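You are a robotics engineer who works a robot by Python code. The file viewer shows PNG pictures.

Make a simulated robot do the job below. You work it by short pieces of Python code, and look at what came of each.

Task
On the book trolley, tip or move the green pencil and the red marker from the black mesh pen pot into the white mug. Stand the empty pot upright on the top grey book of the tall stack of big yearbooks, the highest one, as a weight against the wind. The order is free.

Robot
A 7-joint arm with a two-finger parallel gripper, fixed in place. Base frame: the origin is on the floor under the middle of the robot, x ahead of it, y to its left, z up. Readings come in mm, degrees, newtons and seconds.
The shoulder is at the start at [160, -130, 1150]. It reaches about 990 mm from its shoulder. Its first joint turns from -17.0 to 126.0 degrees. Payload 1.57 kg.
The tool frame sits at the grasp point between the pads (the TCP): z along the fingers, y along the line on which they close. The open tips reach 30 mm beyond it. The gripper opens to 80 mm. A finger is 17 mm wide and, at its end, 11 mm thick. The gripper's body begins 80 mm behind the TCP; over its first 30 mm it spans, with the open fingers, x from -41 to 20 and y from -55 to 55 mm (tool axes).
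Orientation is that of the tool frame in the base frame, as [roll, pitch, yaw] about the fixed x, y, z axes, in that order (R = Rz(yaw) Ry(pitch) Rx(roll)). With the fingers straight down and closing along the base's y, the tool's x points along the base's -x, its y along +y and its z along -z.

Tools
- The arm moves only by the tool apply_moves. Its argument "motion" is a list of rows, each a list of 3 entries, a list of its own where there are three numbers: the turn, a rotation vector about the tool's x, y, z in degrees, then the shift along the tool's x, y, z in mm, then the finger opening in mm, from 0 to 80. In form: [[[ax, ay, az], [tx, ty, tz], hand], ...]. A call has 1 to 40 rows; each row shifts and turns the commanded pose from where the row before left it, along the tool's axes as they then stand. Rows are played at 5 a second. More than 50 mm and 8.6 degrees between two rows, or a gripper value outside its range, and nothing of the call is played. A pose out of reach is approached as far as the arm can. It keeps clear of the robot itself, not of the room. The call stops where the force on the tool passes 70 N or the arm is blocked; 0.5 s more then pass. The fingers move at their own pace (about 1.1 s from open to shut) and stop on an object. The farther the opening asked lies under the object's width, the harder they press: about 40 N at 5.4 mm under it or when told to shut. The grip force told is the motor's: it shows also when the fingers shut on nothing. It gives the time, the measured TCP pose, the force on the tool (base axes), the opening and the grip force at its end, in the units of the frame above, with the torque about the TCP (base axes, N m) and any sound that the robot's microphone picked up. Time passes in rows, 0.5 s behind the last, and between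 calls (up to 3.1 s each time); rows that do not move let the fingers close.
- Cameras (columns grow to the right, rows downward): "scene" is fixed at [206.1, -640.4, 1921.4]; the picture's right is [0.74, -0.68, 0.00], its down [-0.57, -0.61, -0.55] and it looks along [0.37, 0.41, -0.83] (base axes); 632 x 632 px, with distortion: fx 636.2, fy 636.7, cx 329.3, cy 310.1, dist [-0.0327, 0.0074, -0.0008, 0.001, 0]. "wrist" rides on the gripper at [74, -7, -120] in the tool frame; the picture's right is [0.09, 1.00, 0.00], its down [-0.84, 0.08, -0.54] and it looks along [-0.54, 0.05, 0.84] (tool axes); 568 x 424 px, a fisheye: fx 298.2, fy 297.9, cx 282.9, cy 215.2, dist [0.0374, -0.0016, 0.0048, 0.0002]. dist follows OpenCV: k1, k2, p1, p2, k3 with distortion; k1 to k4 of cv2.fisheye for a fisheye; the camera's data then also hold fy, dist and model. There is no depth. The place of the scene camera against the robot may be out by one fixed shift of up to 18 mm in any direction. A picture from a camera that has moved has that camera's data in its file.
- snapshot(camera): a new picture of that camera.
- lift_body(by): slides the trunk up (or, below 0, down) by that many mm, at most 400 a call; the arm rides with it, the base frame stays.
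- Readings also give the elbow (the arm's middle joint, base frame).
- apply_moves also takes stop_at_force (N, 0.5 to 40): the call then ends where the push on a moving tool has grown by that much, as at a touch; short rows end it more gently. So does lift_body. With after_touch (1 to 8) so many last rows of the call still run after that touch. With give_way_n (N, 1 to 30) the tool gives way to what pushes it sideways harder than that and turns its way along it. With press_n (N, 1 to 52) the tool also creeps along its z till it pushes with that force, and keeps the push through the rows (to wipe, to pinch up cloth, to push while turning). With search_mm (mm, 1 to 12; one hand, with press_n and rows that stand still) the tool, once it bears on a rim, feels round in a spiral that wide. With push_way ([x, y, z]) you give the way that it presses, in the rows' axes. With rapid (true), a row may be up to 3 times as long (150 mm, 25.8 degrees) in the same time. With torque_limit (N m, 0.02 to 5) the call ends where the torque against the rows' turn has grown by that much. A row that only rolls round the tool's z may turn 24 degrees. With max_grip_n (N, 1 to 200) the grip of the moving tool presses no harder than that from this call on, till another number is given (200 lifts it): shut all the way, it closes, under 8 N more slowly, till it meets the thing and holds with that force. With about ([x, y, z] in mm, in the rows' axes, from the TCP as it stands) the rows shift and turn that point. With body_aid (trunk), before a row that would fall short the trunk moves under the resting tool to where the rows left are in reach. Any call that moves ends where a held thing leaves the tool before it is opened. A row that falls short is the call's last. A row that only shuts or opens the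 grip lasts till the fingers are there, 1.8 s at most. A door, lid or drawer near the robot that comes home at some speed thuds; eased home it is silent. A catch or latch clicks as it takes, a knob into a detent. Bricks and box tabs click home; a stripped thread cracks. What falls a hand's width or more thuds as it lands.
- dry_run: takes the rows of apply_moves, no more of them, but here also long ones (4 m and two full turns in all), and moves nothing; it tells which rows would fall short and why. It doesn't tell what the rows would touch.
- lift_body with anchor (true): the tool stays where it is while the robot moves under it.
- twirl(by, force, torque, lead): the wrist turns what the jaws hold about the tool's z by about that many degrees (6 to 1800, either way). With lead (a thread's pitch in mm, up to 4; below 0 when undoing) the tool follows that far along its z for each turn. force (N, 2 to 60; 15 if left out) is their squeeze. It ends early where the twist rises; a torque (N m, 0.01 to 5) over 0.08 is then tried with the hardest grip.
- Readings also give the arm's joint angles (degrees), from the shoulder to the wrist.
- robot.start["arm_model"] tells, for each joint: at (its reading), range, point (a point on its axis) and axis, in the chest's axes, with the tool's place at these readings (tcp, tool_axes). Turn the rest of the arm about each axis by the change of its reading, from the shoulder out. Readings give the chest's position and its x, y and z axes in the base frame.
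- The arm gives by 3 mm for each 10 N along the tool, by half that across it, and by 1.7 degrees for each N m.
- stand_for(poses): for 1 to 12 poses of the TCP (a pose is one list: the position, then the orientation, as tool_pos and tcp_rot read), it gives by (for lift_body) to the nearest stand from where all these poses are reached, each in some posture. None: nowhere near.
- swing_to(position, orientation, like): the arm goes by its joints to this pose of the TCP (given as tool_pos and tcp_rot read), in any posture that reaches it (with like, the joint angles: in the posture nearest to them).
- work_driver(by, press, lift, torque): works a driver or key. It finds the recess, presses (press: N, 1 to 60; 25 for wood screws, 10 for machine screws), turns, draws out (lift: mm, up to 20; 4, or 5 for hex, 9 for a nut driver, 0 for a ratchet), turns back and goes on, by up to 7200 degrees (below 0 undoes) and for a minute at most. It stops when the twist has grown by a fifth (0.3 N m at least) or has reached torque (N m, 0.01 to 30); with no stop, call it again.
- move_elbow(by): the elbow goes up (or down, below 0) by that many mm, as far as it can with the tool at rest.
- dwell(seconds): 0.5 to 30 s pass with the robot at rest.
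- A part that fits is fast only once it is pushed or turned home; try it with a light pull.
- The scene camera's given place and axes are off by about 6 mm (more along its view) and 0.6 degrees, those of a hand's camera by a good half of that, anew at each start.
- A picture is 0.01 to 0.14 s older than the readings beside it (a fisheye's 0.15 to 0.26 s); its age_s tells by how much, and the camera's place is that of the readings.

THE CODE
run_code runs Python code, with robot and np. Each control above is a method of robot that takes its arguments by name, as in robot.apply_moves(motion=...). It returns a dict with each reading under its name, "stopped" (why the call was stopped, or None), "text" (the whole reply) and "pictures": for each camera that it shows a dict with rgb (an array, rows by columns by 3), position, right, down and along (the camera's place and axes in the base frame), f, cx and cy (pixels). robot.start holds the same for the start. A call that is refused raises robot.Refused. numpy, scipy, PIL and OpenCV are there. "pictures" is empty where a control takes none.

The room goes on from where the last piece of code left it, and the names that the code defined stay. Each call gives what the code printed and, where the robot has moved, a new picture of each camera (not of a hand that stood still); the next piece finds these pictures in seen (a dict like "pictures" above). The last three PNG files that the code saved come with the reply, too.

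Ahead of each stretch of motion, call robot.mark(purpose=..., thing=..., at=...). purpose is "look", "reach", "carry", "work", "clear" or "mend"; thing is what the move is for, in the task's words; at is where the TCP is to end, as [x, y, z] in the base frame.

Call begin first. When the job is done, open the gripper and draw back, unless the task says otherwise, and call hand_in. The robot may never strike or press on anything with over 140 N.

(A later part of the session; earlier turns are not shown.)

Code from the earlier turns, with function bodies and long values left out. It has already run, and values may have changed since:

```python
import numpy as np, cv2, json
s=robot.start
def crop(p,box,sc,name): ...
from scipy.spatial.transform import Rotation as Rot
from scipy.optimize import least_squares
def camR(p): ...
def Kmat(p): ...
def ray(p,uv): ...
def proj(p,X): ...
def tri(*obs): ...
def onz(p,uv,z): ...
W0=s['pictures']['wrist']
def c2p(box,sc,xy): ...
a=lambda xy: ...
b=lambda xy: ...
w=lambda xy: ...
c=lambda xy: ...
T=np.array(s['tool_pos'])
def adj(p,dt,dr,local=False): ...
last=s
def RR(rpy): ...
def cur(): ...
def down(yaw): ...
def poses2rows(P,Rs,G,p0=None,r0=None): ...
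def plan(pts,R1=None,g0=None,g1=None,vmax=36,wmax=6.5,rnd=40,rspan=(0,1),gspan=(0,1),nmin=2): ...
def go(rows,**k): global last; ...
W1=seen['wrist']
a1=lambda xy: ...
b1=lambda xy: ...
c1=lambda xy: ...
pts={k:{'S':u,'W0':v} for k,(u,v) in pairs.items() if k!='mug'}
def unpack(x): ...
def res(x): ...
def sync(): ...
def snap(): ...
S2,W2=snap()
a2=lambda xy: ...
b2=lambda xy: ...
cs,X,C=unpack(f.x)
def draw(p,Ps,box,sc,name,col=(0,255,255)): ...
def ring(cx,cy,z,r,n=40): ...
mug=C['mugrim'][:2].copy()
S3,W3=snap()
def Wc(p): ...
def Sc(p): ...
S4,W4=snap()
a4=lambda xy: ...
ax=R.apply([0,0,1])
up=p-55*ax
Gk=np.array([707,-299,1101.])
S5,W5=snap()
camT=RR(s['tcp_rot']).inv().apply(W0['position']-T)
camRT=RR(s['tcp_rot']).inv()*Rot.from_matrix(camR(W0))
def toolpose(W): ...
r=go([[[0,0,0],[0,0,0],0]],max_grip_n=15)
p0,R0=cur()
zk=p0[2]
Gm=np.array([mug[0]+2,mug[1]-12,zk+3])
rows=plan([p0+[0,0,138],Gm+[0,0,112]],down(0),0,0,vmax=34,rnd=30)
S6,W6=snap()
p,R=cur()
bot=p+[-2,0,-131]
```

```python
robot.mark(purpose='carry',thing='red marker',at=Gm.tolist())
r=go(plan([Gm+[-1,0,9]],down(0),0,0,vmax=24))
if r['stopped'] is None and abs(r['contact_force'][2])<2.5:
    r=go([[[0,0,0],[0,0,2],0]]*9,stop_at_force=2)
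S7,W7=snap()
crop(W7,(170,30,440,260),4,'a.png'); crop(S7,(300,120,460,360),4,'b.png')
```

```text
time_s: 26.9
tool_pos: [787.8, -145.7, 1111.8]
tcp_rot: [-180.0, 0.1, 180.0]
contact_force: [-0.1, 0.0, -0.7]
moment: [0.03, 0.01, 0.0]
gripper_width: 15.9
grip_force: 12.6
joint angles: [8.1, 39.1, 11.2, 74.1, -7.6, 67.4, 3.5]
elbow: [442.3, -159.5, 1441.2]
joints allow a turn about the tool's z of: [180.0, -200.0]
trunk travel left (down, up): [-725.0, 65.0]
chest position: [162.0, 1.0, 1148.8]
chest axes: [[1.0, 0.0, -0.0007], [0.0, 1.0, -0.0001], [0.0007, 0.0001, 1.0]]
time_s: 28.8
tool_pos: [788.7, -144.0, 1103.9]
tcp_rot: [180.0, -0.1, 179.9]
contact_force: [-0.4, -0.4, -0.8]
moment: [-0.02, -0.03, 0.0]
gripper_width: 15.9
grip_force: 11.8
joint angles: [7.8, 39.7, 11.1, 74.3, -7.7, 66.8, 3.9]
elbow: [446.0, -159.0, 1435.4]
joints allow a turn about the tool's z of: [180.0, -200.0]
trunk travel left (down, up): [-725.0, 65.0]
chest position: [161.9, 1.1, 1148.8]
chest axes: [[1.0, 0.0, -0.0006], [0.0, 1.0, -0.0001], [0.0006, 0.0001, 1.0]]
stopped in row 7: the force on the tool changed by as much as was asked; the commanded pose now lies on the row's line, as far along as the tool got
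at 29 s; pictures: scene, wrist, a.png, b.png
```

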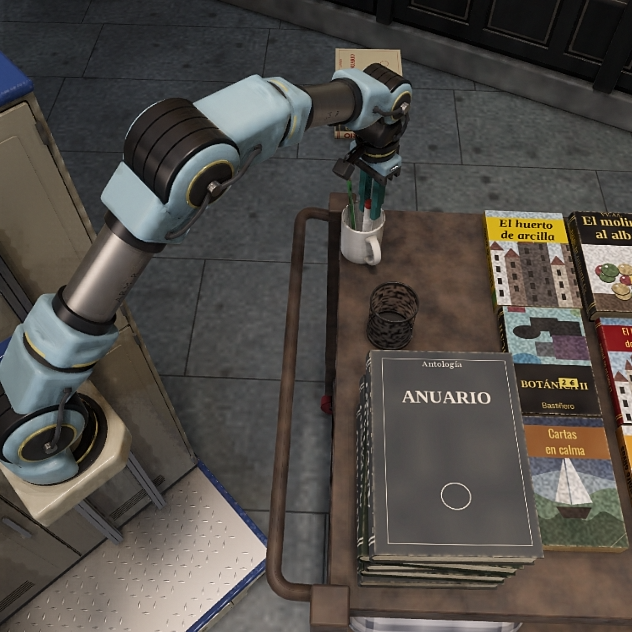

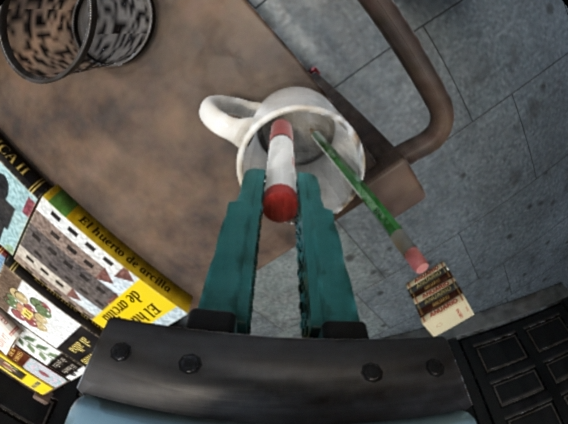

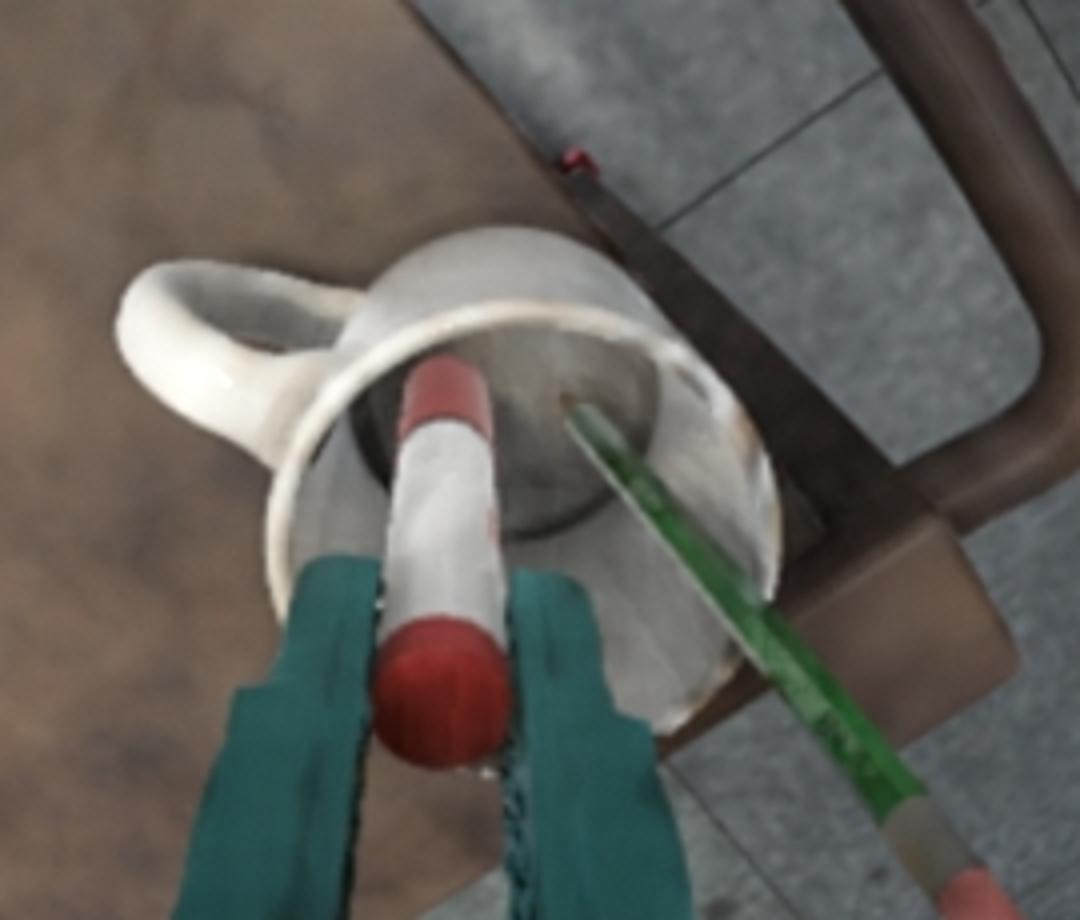

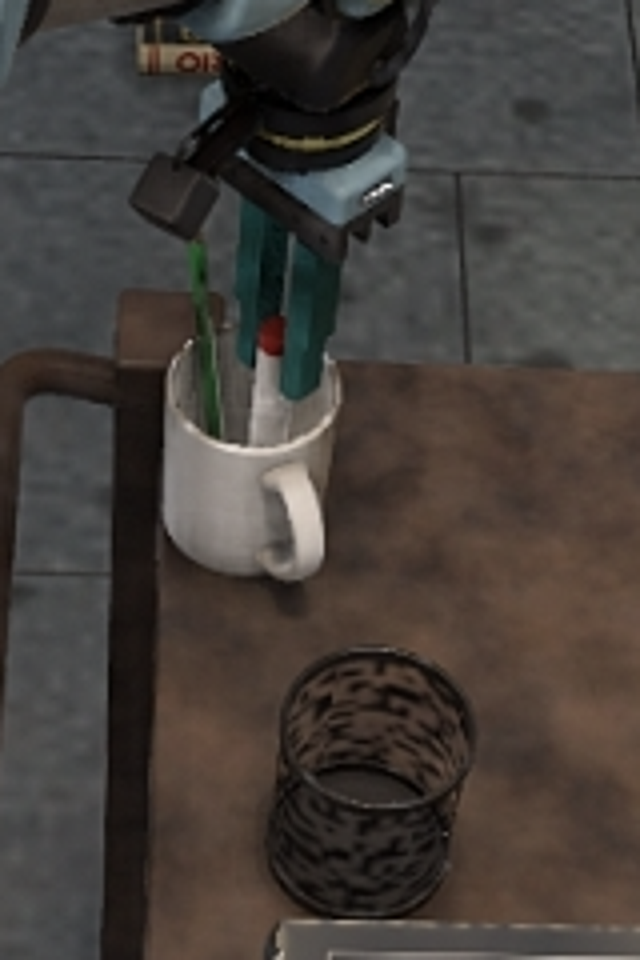

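```python
corn=np.array([onz(Sc(S7),c(q),1168) for q in [(243,381),(524,385),(586,794),(247,790)]]); print(corn,corn.mean(0))
p,R=cur()
up=p+[0,0,56]
robot.mark(purpose='clear',thing='red marker',at=up.tolist())
go([[[0,0,0],[0,0,0],24],[[0,0,0],[0,0,0],34],[[0,0,0],[0,0,0],34]]+plan([up],None,34,34,vmax=24))
Gp=np.array([693,-299.5+39.3,1053.])
rows=plan([Gp+[0,0,95],Gp],down(0),34,34,vmax=32,rnd=45)
print(len(rows),robot.dry_run(motion=rows)['text'])
robot.mark(purpose='reach',thing='black mesh pen pot',at=Gp.tolist())
go(rows,)
S8,W8=snap()
draw(Wc(W8),np.r_[ring(693,-299.5,1056,39.6),ring(693,-299.5,968,39.6)],(100,50,380,300),4,'a.png'); crop(S8,(320,150,460,380),5,'b.png')
```

```text
[[ 547.4 -380.5 1168. ]
 [ 688.1 -515.1 1168. ]
 [ 498.2 -709.  1168. ]
 [ 356.8 -572.9 1168. ]] [ 522.625 -544.375 1168.   ]
time_s: 31.2
tool_pos: [787.8, -144.4, 1160.4]
tcp_rot: [179.9, 0.0, 179.9]
contact_force: [-1.0, 0.3, 0.4]
moment: [0.01, -0.01, 0.02]
gripper_width: 33.8
grip_force: 0.1
joint angles: [8.0, 37.4, 11.5, 69.1, -7.0, 74.1, 3.1]
elbow: [434.8, -157.9, 1444.5]
joints allow a turn about the tool's z of: [180.0, -200.0]
trunk travel left (down, up): [-725.0, 65.0]
chest position: [161.9, 1.0, 1148.8]
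chest axes: [[1.0, 0.0, -0.0006], [0.0, 1.0, -0.0001], [0.0006, 0.0001, 1.0]]
10 every row is in reach
time_s: 33.7
tool_pos: [695.6, -259.2, 1053.2]
tcp_rot: [179.9, 0.0, 179.9]
contact_force: [-0.6, -0.2, -0.6]
moment: [0.02, 0.02, -0.02]
gripper_width: 33.8
grip_force: 0.1
joint angles: [20.6, 32.5, 9.6, 96.5, -6.3, 51.6, -8.5]
elbow: [393.6, -209.1, 1471.0]
joints allow a turn about the tool's z of: [210.0, -210.0]
trunk travel left (down, up): [-725.0, 65.0]
chest position: [161.8, 0.9, 1148.8]
chest axes: [[1.0, -0.0001, -0.0006], [0.0001, 1.0, 0.0], [0.0006, 0.0, 1.0]]
at 34 s; pictures: scene, wrist, a.png, b.png
```

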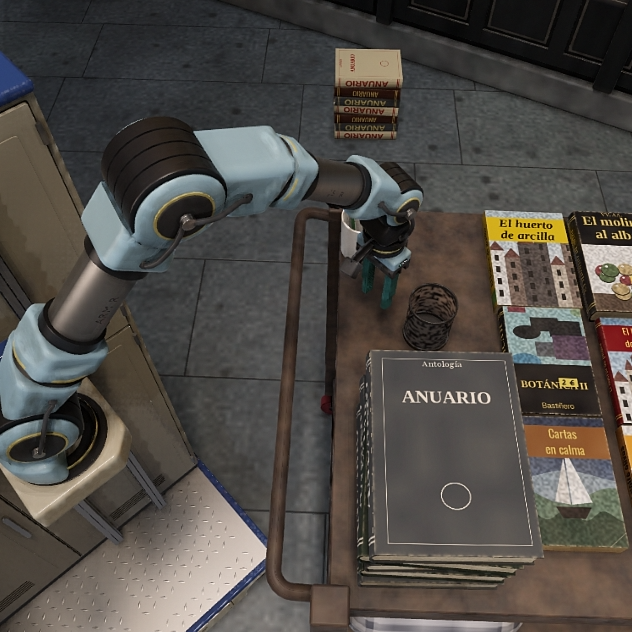

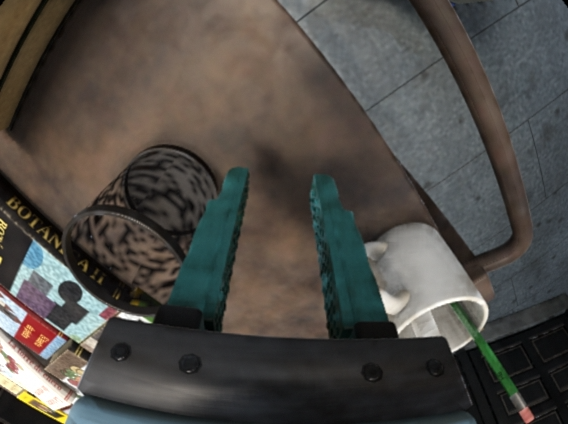

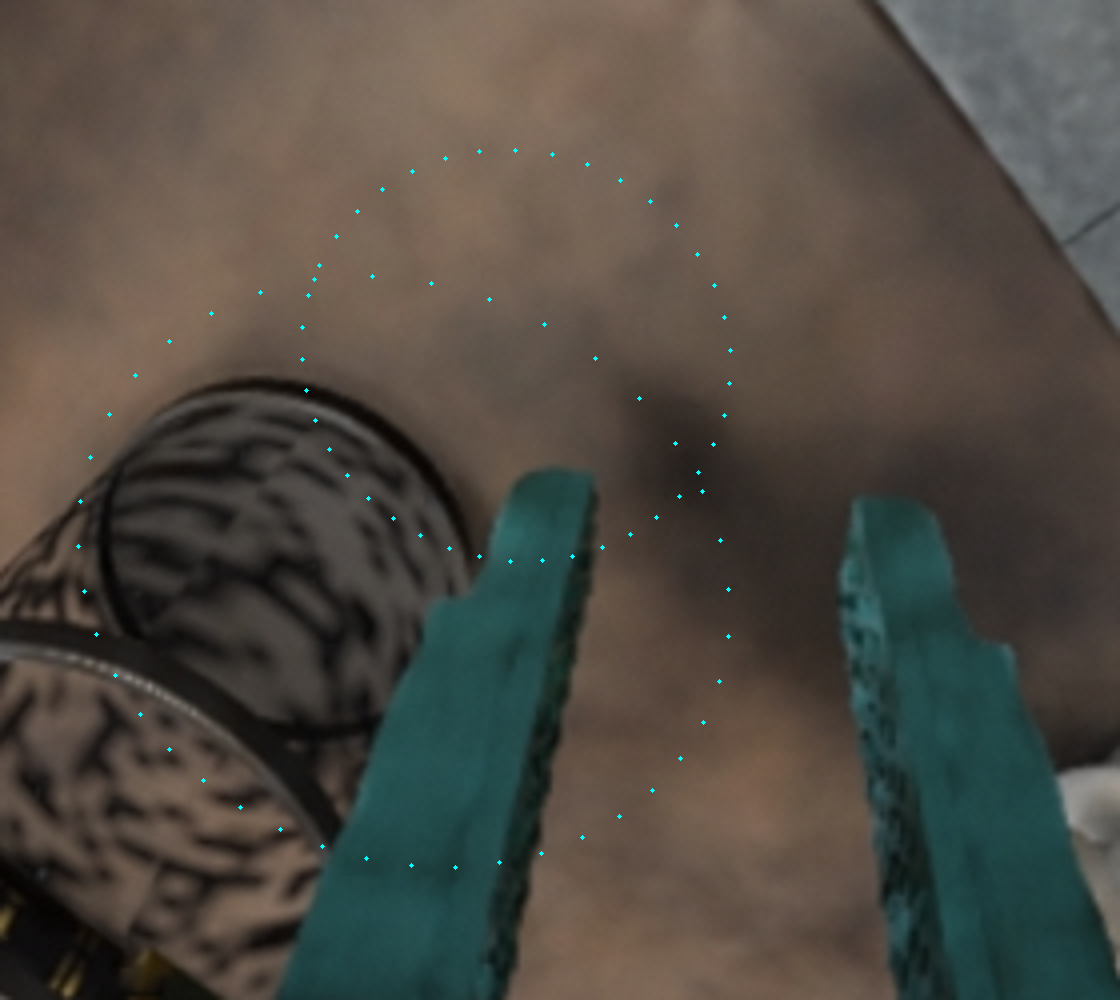

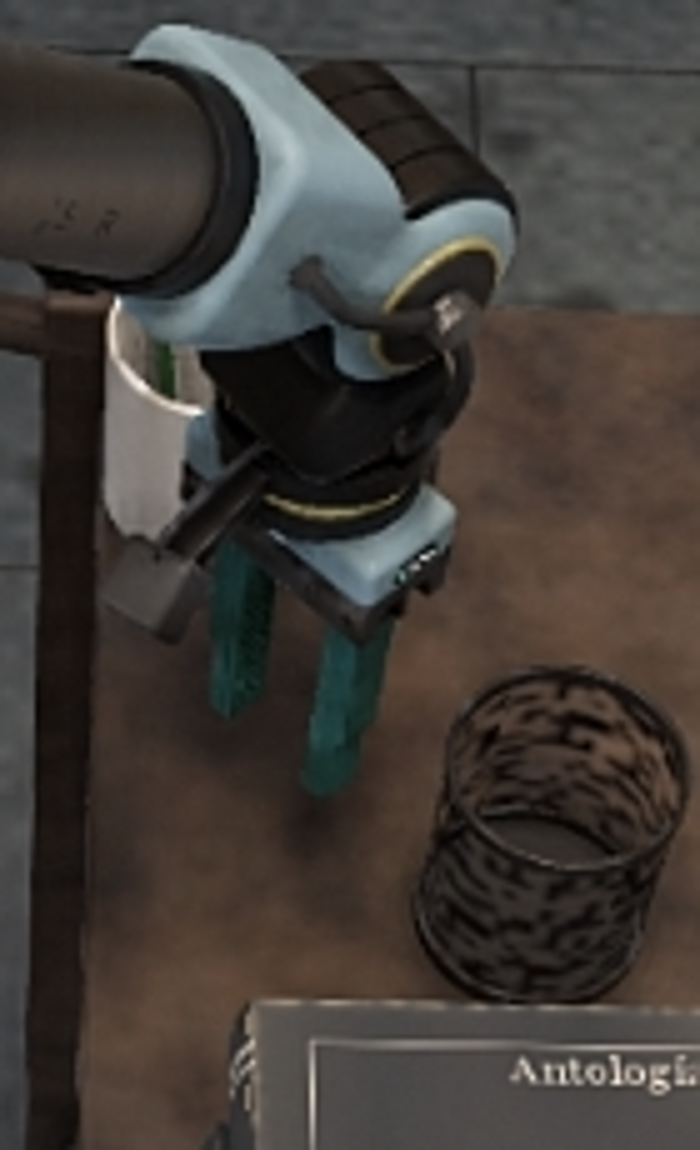

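```python
S8b,W8b=snap()
print('change scene',np.abs(S8b['rgb'].astype(int)-S8['rgb'])[270:360,390:470].mean())
a8=lambda xy:c2p((100,50),4,xy)
obs_r=[(Sc(S8),b1(q)) for q in [(565,668),(448,770),(688,775),(565,866),(480,835),(655,840),(480,700),(655,700)]]+[(Wc(W8),a8(q)) for q in [(10,640),(140,675),(250,755),(320,840)]]
obs_b=[(Wc(W8),a8(q)) for q in [(260,385),(105,530),(410,450),(150,425),(320,733),(465,560)]]+[(Sc(S8),b1(q)) for q in [(418,905),(460,970),(610,970)]]
def fitpot(obs_r,obs_b,x0):
    def rs(x):
        r=[]
        for ob,z in((obs_r,x[2]),(obs_b,x[2]-88)):
            for cam,uv in ob:
                o,d=ray(cam,uv);t=(z-o[2])/d[2];q=o+t*d;r.append((np.hypot(*(q[:2]-x[:2]))-39.7)/(t/cam['f']))
        return r
    f=least_squares(rs,x0,loss='soft_l1');print(f.x.round(1),f.fun.round(1));return f.x
pot=fitpot(obs_r,obs_b,[730,-345,1056])
draw(Wc(W8b),np.r_[ring(*pot,39.6),ring(*pot[:2],pot[2]-88,39.6),ring(*C['mugrim'])],(40,110,568,424),2,'a.png')
draw(Sc(S8b),np.r_[ring(*pot,39.6),ring(*pot[:2],pot[2]-88,39.6),ring(*C['mugrim']),corn],(320,180,540,380),4,'b.png')
crop(W8b,(360,210,568,424),4,'c.png')
```

```text
change scene 0.7998611111111111
[ 737.  -347.4 1061.1] [-1.3  0.4 -0.   1.2  2.1  0.4 -1.9  0.1 -0.8 -0.4 -1.5 -0.7  0.9 -3.2
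  2.5 -1.3 -1.6  0.9  0.3  0.1 -0.7]
at 34 s; pictures: a.png, b.png, c.png
```

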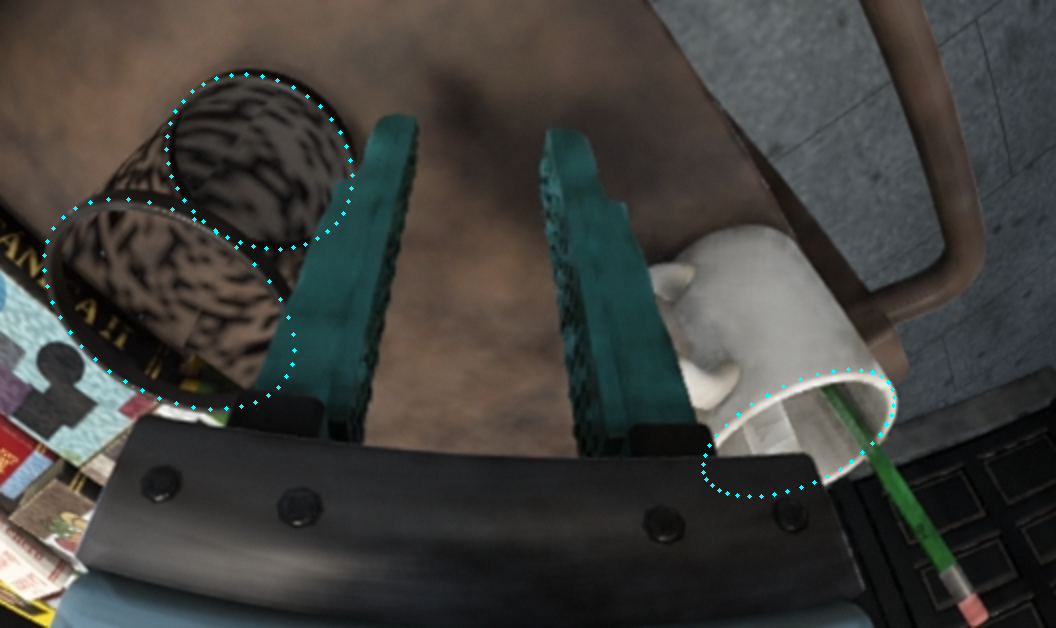

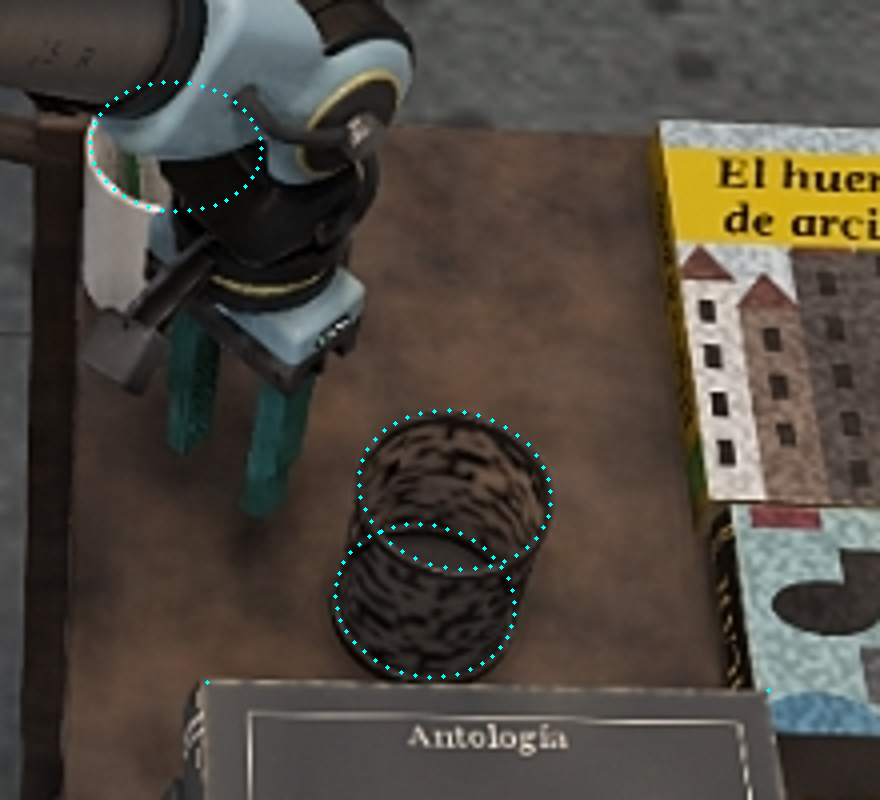

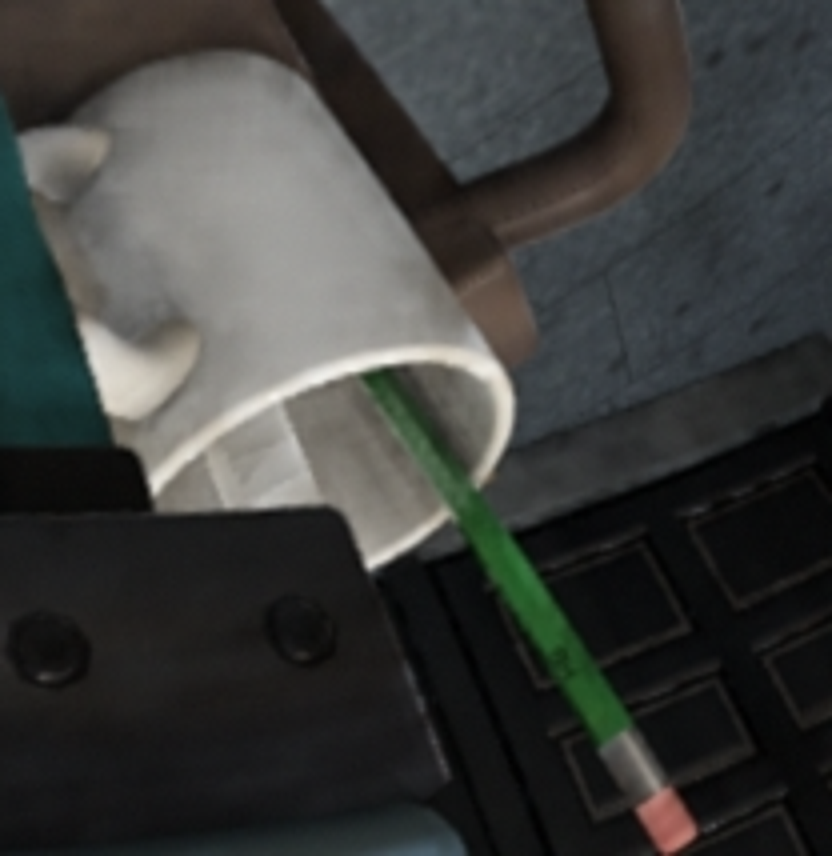

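```python
p,R=cur()
Gp=np.array([738,-346.5+39.3,1053.])
rows=plan([p+[0,0,68],Gp+[0,0,68],Gp+[0,0,46]],down(0),34,34,vmax=24,rnd=24)
print(len(rows),robot.dry_run(motion=rows)['text'])
robot.mark(purpose='mend',thing='black mesh pen pot',at=Gp.tolist())
go(rows)
S9,W9=snap()
draw(Wc(W9),np.r_[ring(738,-346.5,1056,39.6),ring(738,-346.5,968,39.6)],(100,30,380,280),4,'a.png'); crop(S9,(320,150,480,380),5,'b.png')
```

```text
8 every row is in reach
time_s: 35.6
tool_pos: [734.7, -308.2, 1096.7]
tcp_rot: [179.9, 0.0, 179.9]
contact_force: [-0.7, -0.6, 0.3]
moment: [0.02, -0.03, 0.0]
gripper_width: 33.8
grip_force: 0.1
joint angles: [23.3, 36.1, 9.4, 81.8, -6.0, 62.7, -12.9]
elbow: [410.3, -230.8, 1451.4]
joints allow a turn about the tool's z of: [210.0, -190.0]
trunk travel left (down, up): [-725.0, 65.0]
chest position: [161.9, 0.8, 1148.8]
chest axes: [[1.0, 0.0, -0.0006], [0.0, 1.0, 0.0001], [0.0006, -0.0001, 1.0]]
at 36 s; pictures: scene, wrist, a.png, b.png
```

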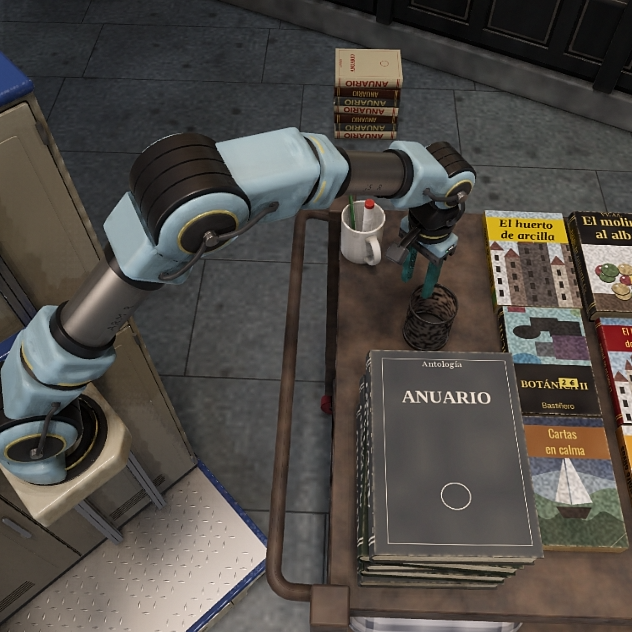

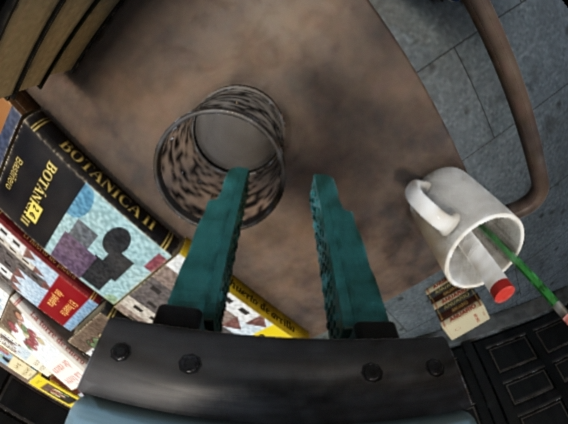

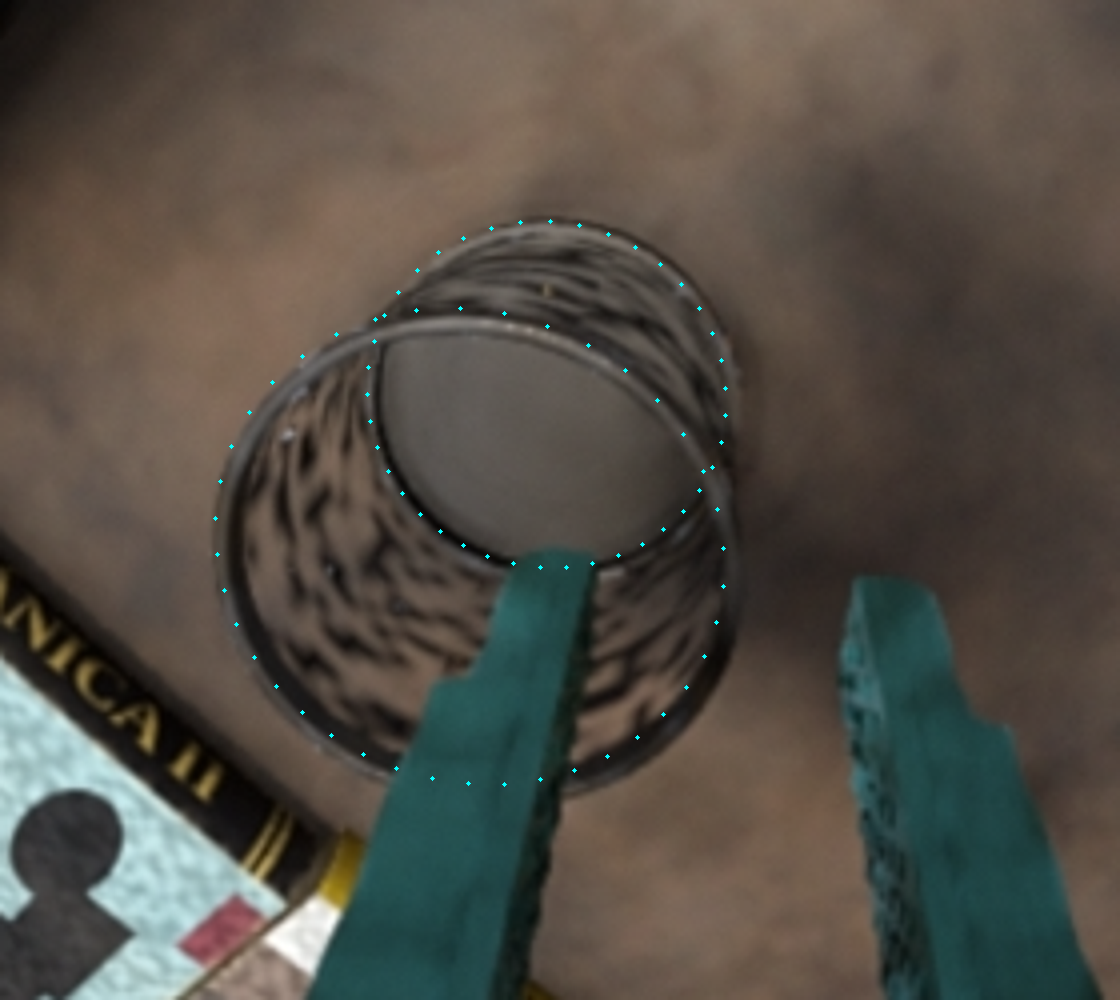

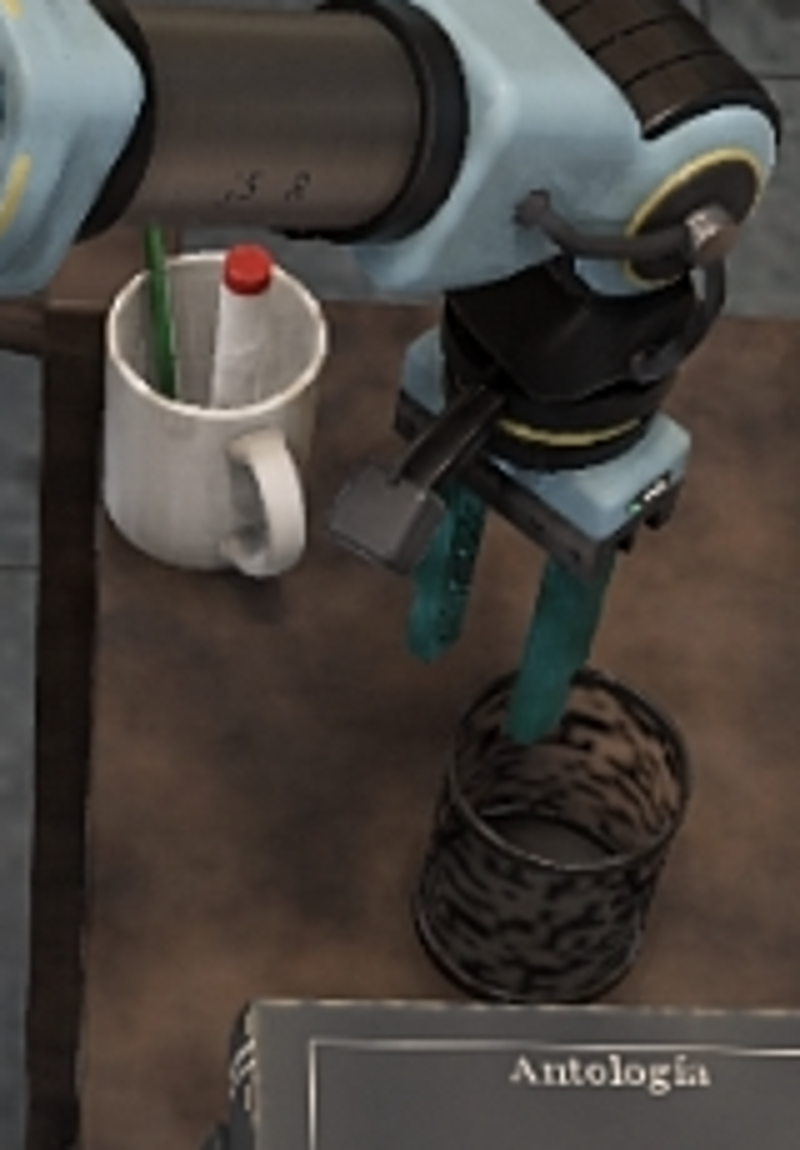

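```python
Gp=np.array([739,-306,1053.])
robot.mark(purpose='reach',thing='black mesh pen pot',at=Gp.tolist())
r=go(plan([Gp],down(0),34,26,vmax=18))
assert r['stopped'] is None and np.linalg.norm(r['contact_force'])<3
r=go([[[0,0,0],[0,0,0],0]],max_grip_n=20)
S10,W10=snap()
crop(W10,(100,50,380,300),4,'a.png'); crop(S10,(320,150,480,380),5,'b.png')
```

```text
time_s: 36.8
tool_pos: [740.9, -306.0, 1052.6]
tcp_rot: [180.0, 0.1, -179.7]
contact_force: [-0.4, 0.2, 0.1]
moment: [0.0, 0.01, 0.02]
gripper_width: 26.4
grip_force: 0.0
joint angles: [22.6, 39.3, 9.0, 83.5, -6.7, 57.7, -12.3]
elbow: [425.9, -234.2, 1435.9]
joints allow a turn about the tool's z of: [210.0, -190.0]
trunk travel left (down, up): [-725.0, 65.0]
chest position: [161.9, 0.8, 1148.8]
chest axes: [[1.0, 0.0, -0.0006], [0.0, 1.0, 0.0001], [0.0006, -0.0001, 1.0]]
time_s: 37.9
tool_pos: [741.1, -305.6, 1053.1]
tcp_rot: [180.0, 0.0, -179.7]
contact_force: [0.7, -0.2, 0.4]
mean force: [0.19, -0.08, 0.11]
moment: [0.02, -0.03, 0.01]
gripper_width: 5.1
grip_force: 31.4
joint angles: [22.5, 39.4, 9.0, 83.3, -6.7, 57.9, -12.3]
elbow: [425.9, -234.2, 1435.9]
joints allow a turn about the tool's z of: [210.0, -190.0]
trunk travel left (down, up): [-725.0, 65.0]
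chest position: [161.9, 0.8, 1148.8]
chest axes: [[1.0, 0.0, -0.0006], [0.0, 1.0, 0.0001], [0.0006, -0.0001, 1.0]]
at 38 s; pictures: scene, wrist, a.png, b.png
```

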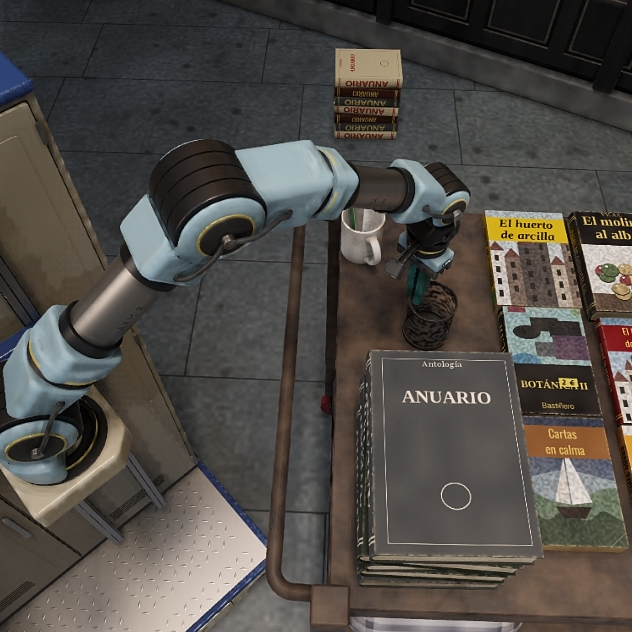

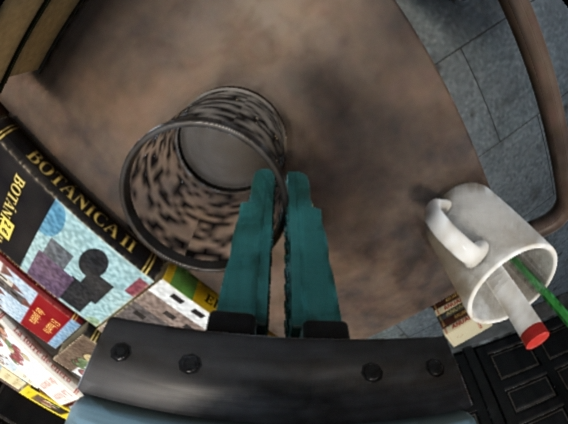

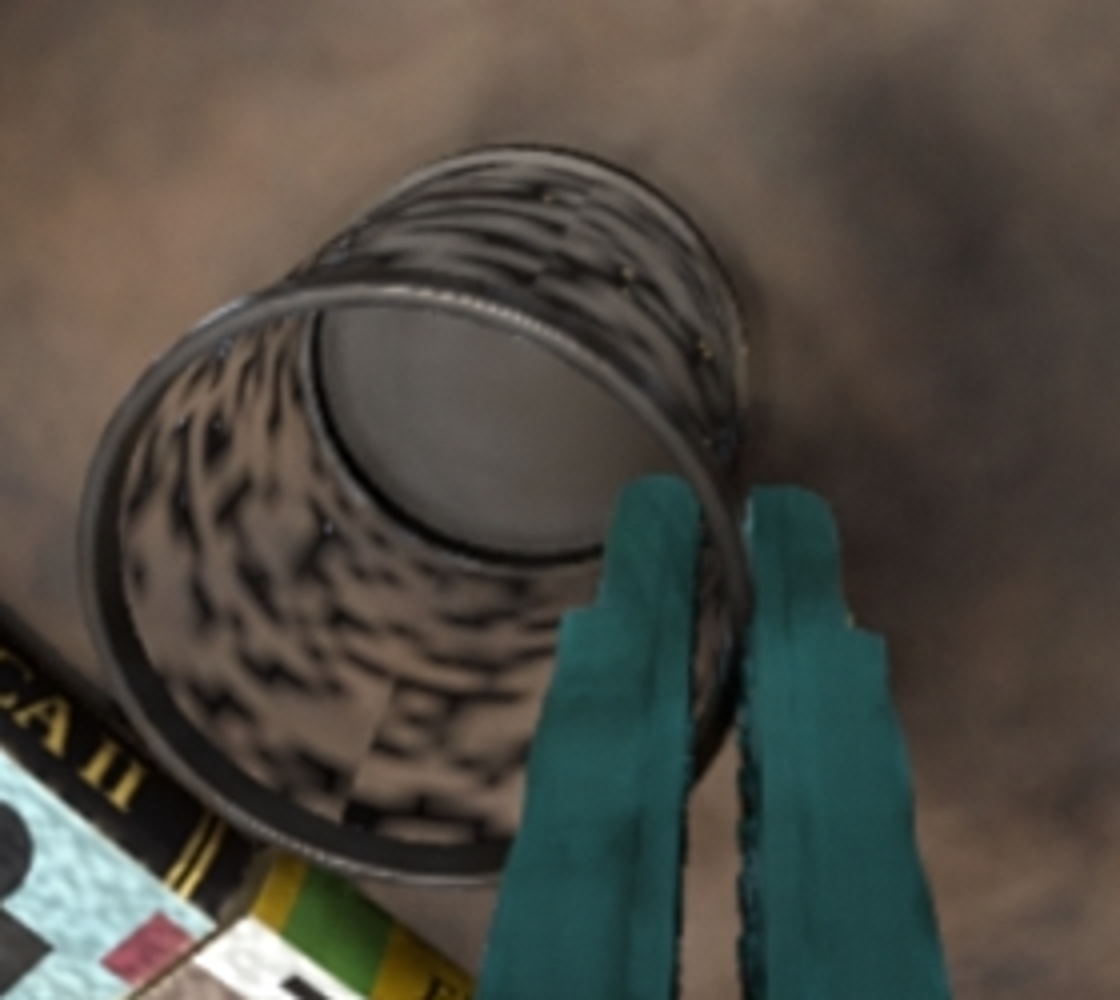

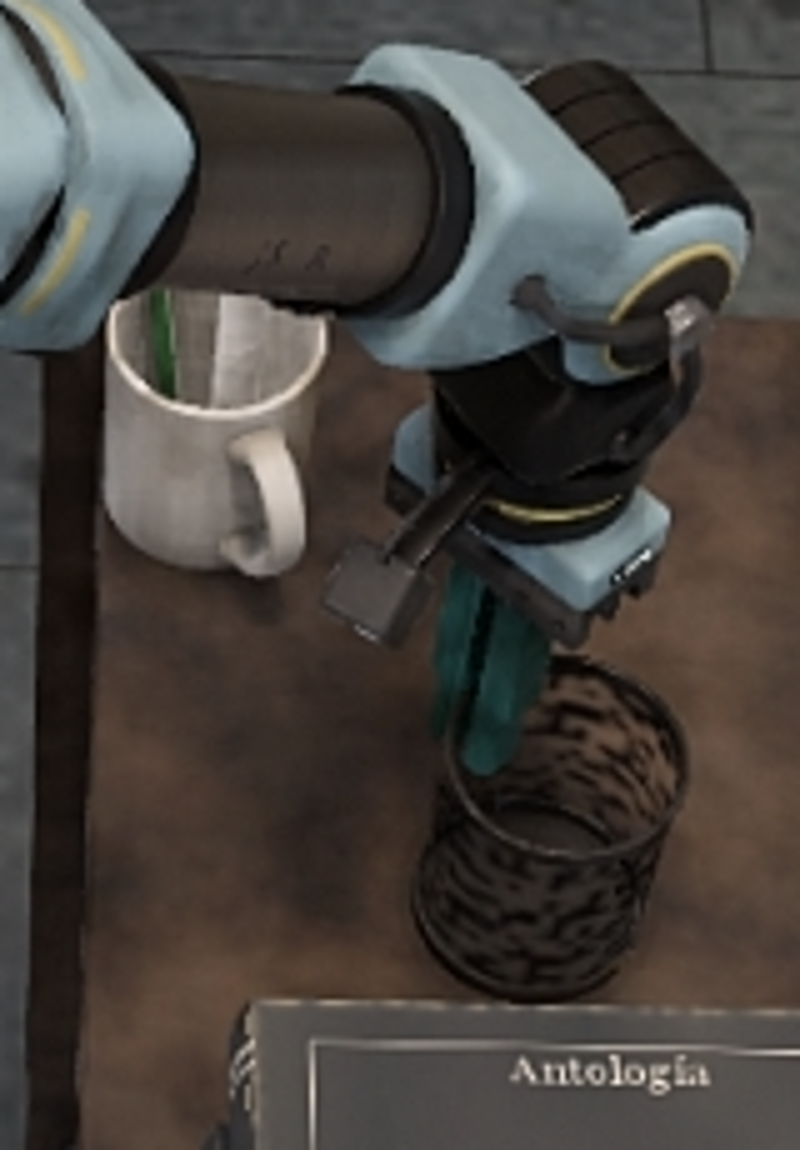

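```python
p,R=cur(); zp=p[2]
bc=corn.mean(0)
Gb=np.array([bc[0],bc[1]+38.5,zp+(1168-966)])
rows=plan([[p[0]-8,p[1]-6,1312],Gb+[0,0,50],Gb+[0,0,26]],down(0),0,0,vmax=36,rnd=60)
print(Gb,len(rows),robot.dry_run(motion=rows)['text'])
robot.mark(purpose='carry',thing='black mesh pen pot',at=Gb.tolist())
go(rows)
S11,W11=snap()
p,R=cur()
draw(Wc(W11),np.r_[corn,[bc],ring(p[0],p[1]-38.5,1168,39.6)],(0,0,568,424),2,'a.png'); draw(Sc(S11),np.r_[corn,ring(p[0],p[1]-38.5,1168,39.6)],(330,280,570,600),3,'b.png')
```

```text
[ 522.625 -505.875 1255.1  ] 20 every row is in reach
time_s: 42.4
tool_pos: [522.8, -506.5, 1283.1]
tcp_rot: [-179.5, -0.1, 179.8]
contact_force: [-0.2, 0.6, -2.3]
moment: [0.05, -0.01, -0.01]
gripper_width: 5.1
grip_force: 20.6
joint angles: [48.6, 17.9, 3.7, 80.3, -1.4, 81.5, -44.7]
elbow: [267.7, -246.7, 1522.0]
joints allow a turn about the tool's z of: [230.0, -130.0]
trunk travel left (down, up): [-725.0, 65.0]
chest position: [160.7, -0.2, 1148.6]
chest axes: [[1.0, -0.0001, -0.0004], [0.0001, 1.0, 0.0003], [0.0004, -0.0003, 1.0]]
at 42 s; pictures: scene, wrist, a.png, b.png
```

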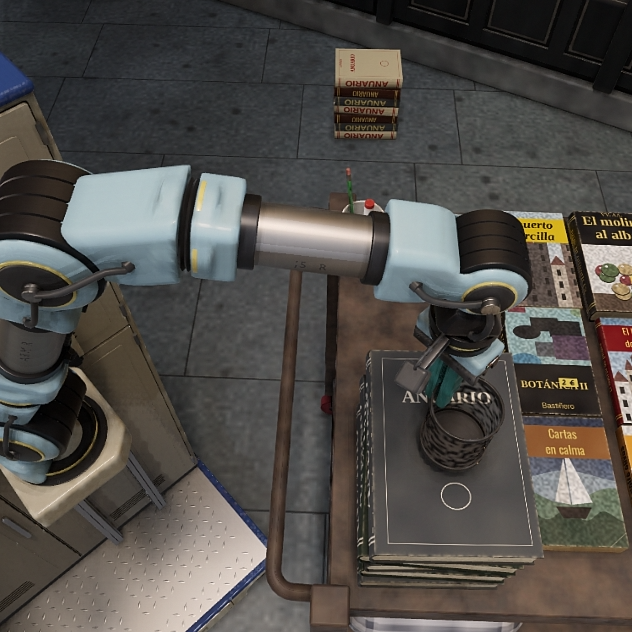

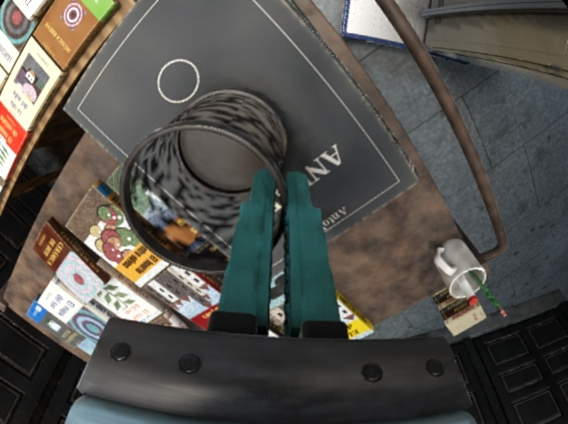

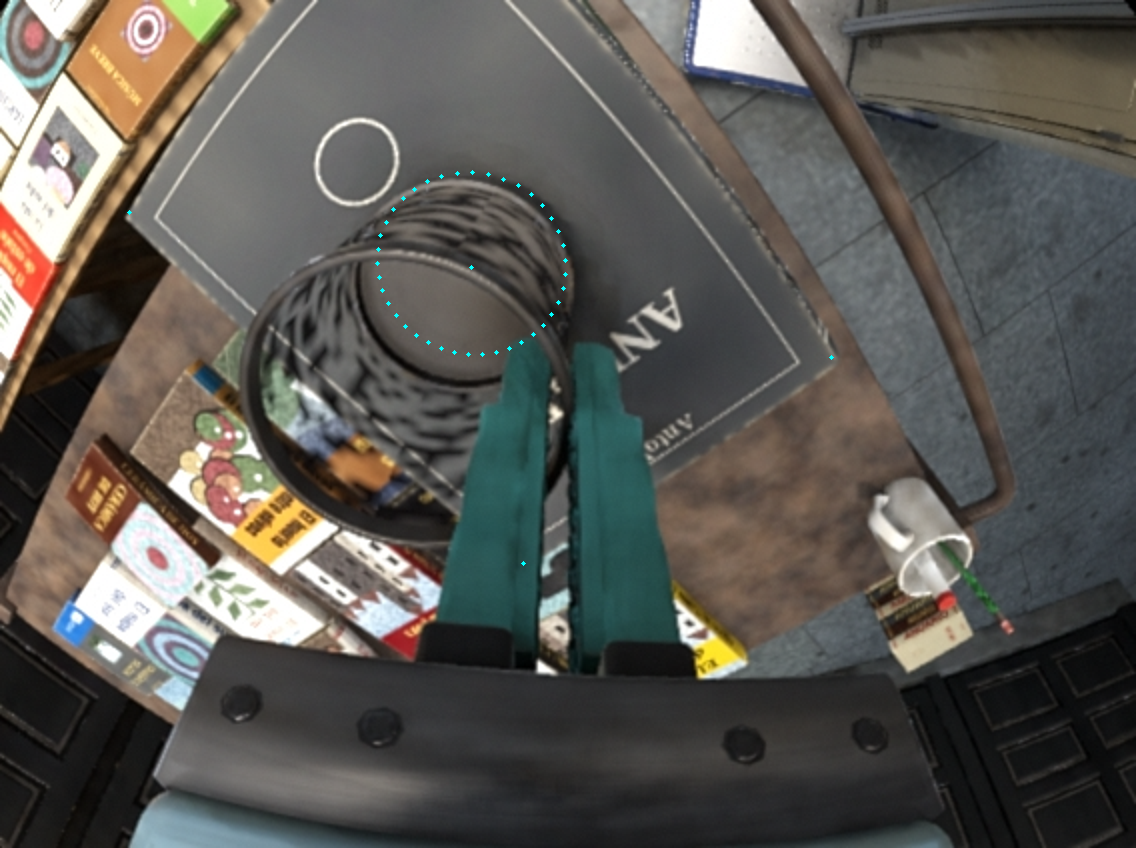

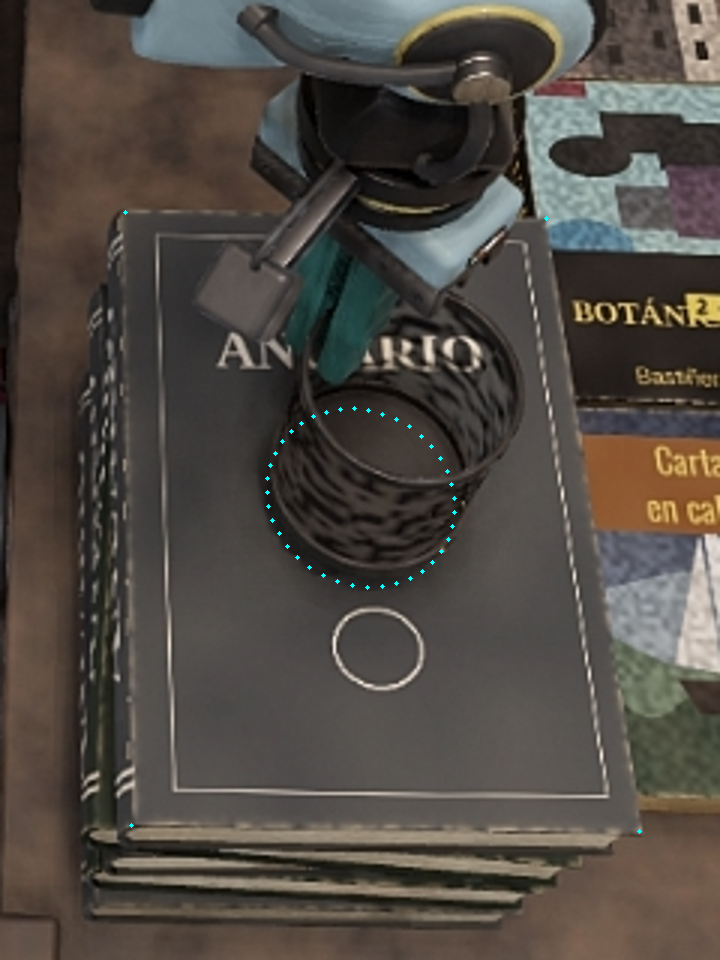

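```python
robot.mark(purpose='carry',thing='black mesh pen pot',at=Gb.tolist())
r=go([[[0,0,0],[0,0,d],0] for d in [4,5,5,4,3]+[2]*11],stop_at_force=3)
S12,W12=snap()
crop(W12,(100,50,380,300),4,'a.png'); crop(S12,(370,300,550,520),4,'b.png')
```

```text
time_s: 44.1
tool_pos: [522.7, -505.3, 1264.2]
tcp_rot: [-179.5, -0.1, 179.8]
contact_force: [-0.5, -0.4, -1.3]
moment: [0.04, 0.02, 0.02]
gripper_width: 5.1
grip_force: 20.2
joint angles: [48.7, 18.1, 3.6, 83.2, -1.4, 78.4, -44.7]
elbow: [270.5, -251.0, 1521.0]
joints allow a turn about the tool's z of: [230.0, -170.0]
trunk travel left (down, up): [-725.0, 65.0]
chest position: [160.7, -0.2, 1148.6]
chest axes: [[1.0, 0.0, -0.0004], [0.0, 1.0, 0.0003], [0.0004, -0.0003, 1.0]]
stopped in row 6: the force on the tool changed by as much as was asked; the commanded pose now lies on the row's line, as far along as the tool got
at 44 s; pictures: scene, wrist, a.png, b.png
```

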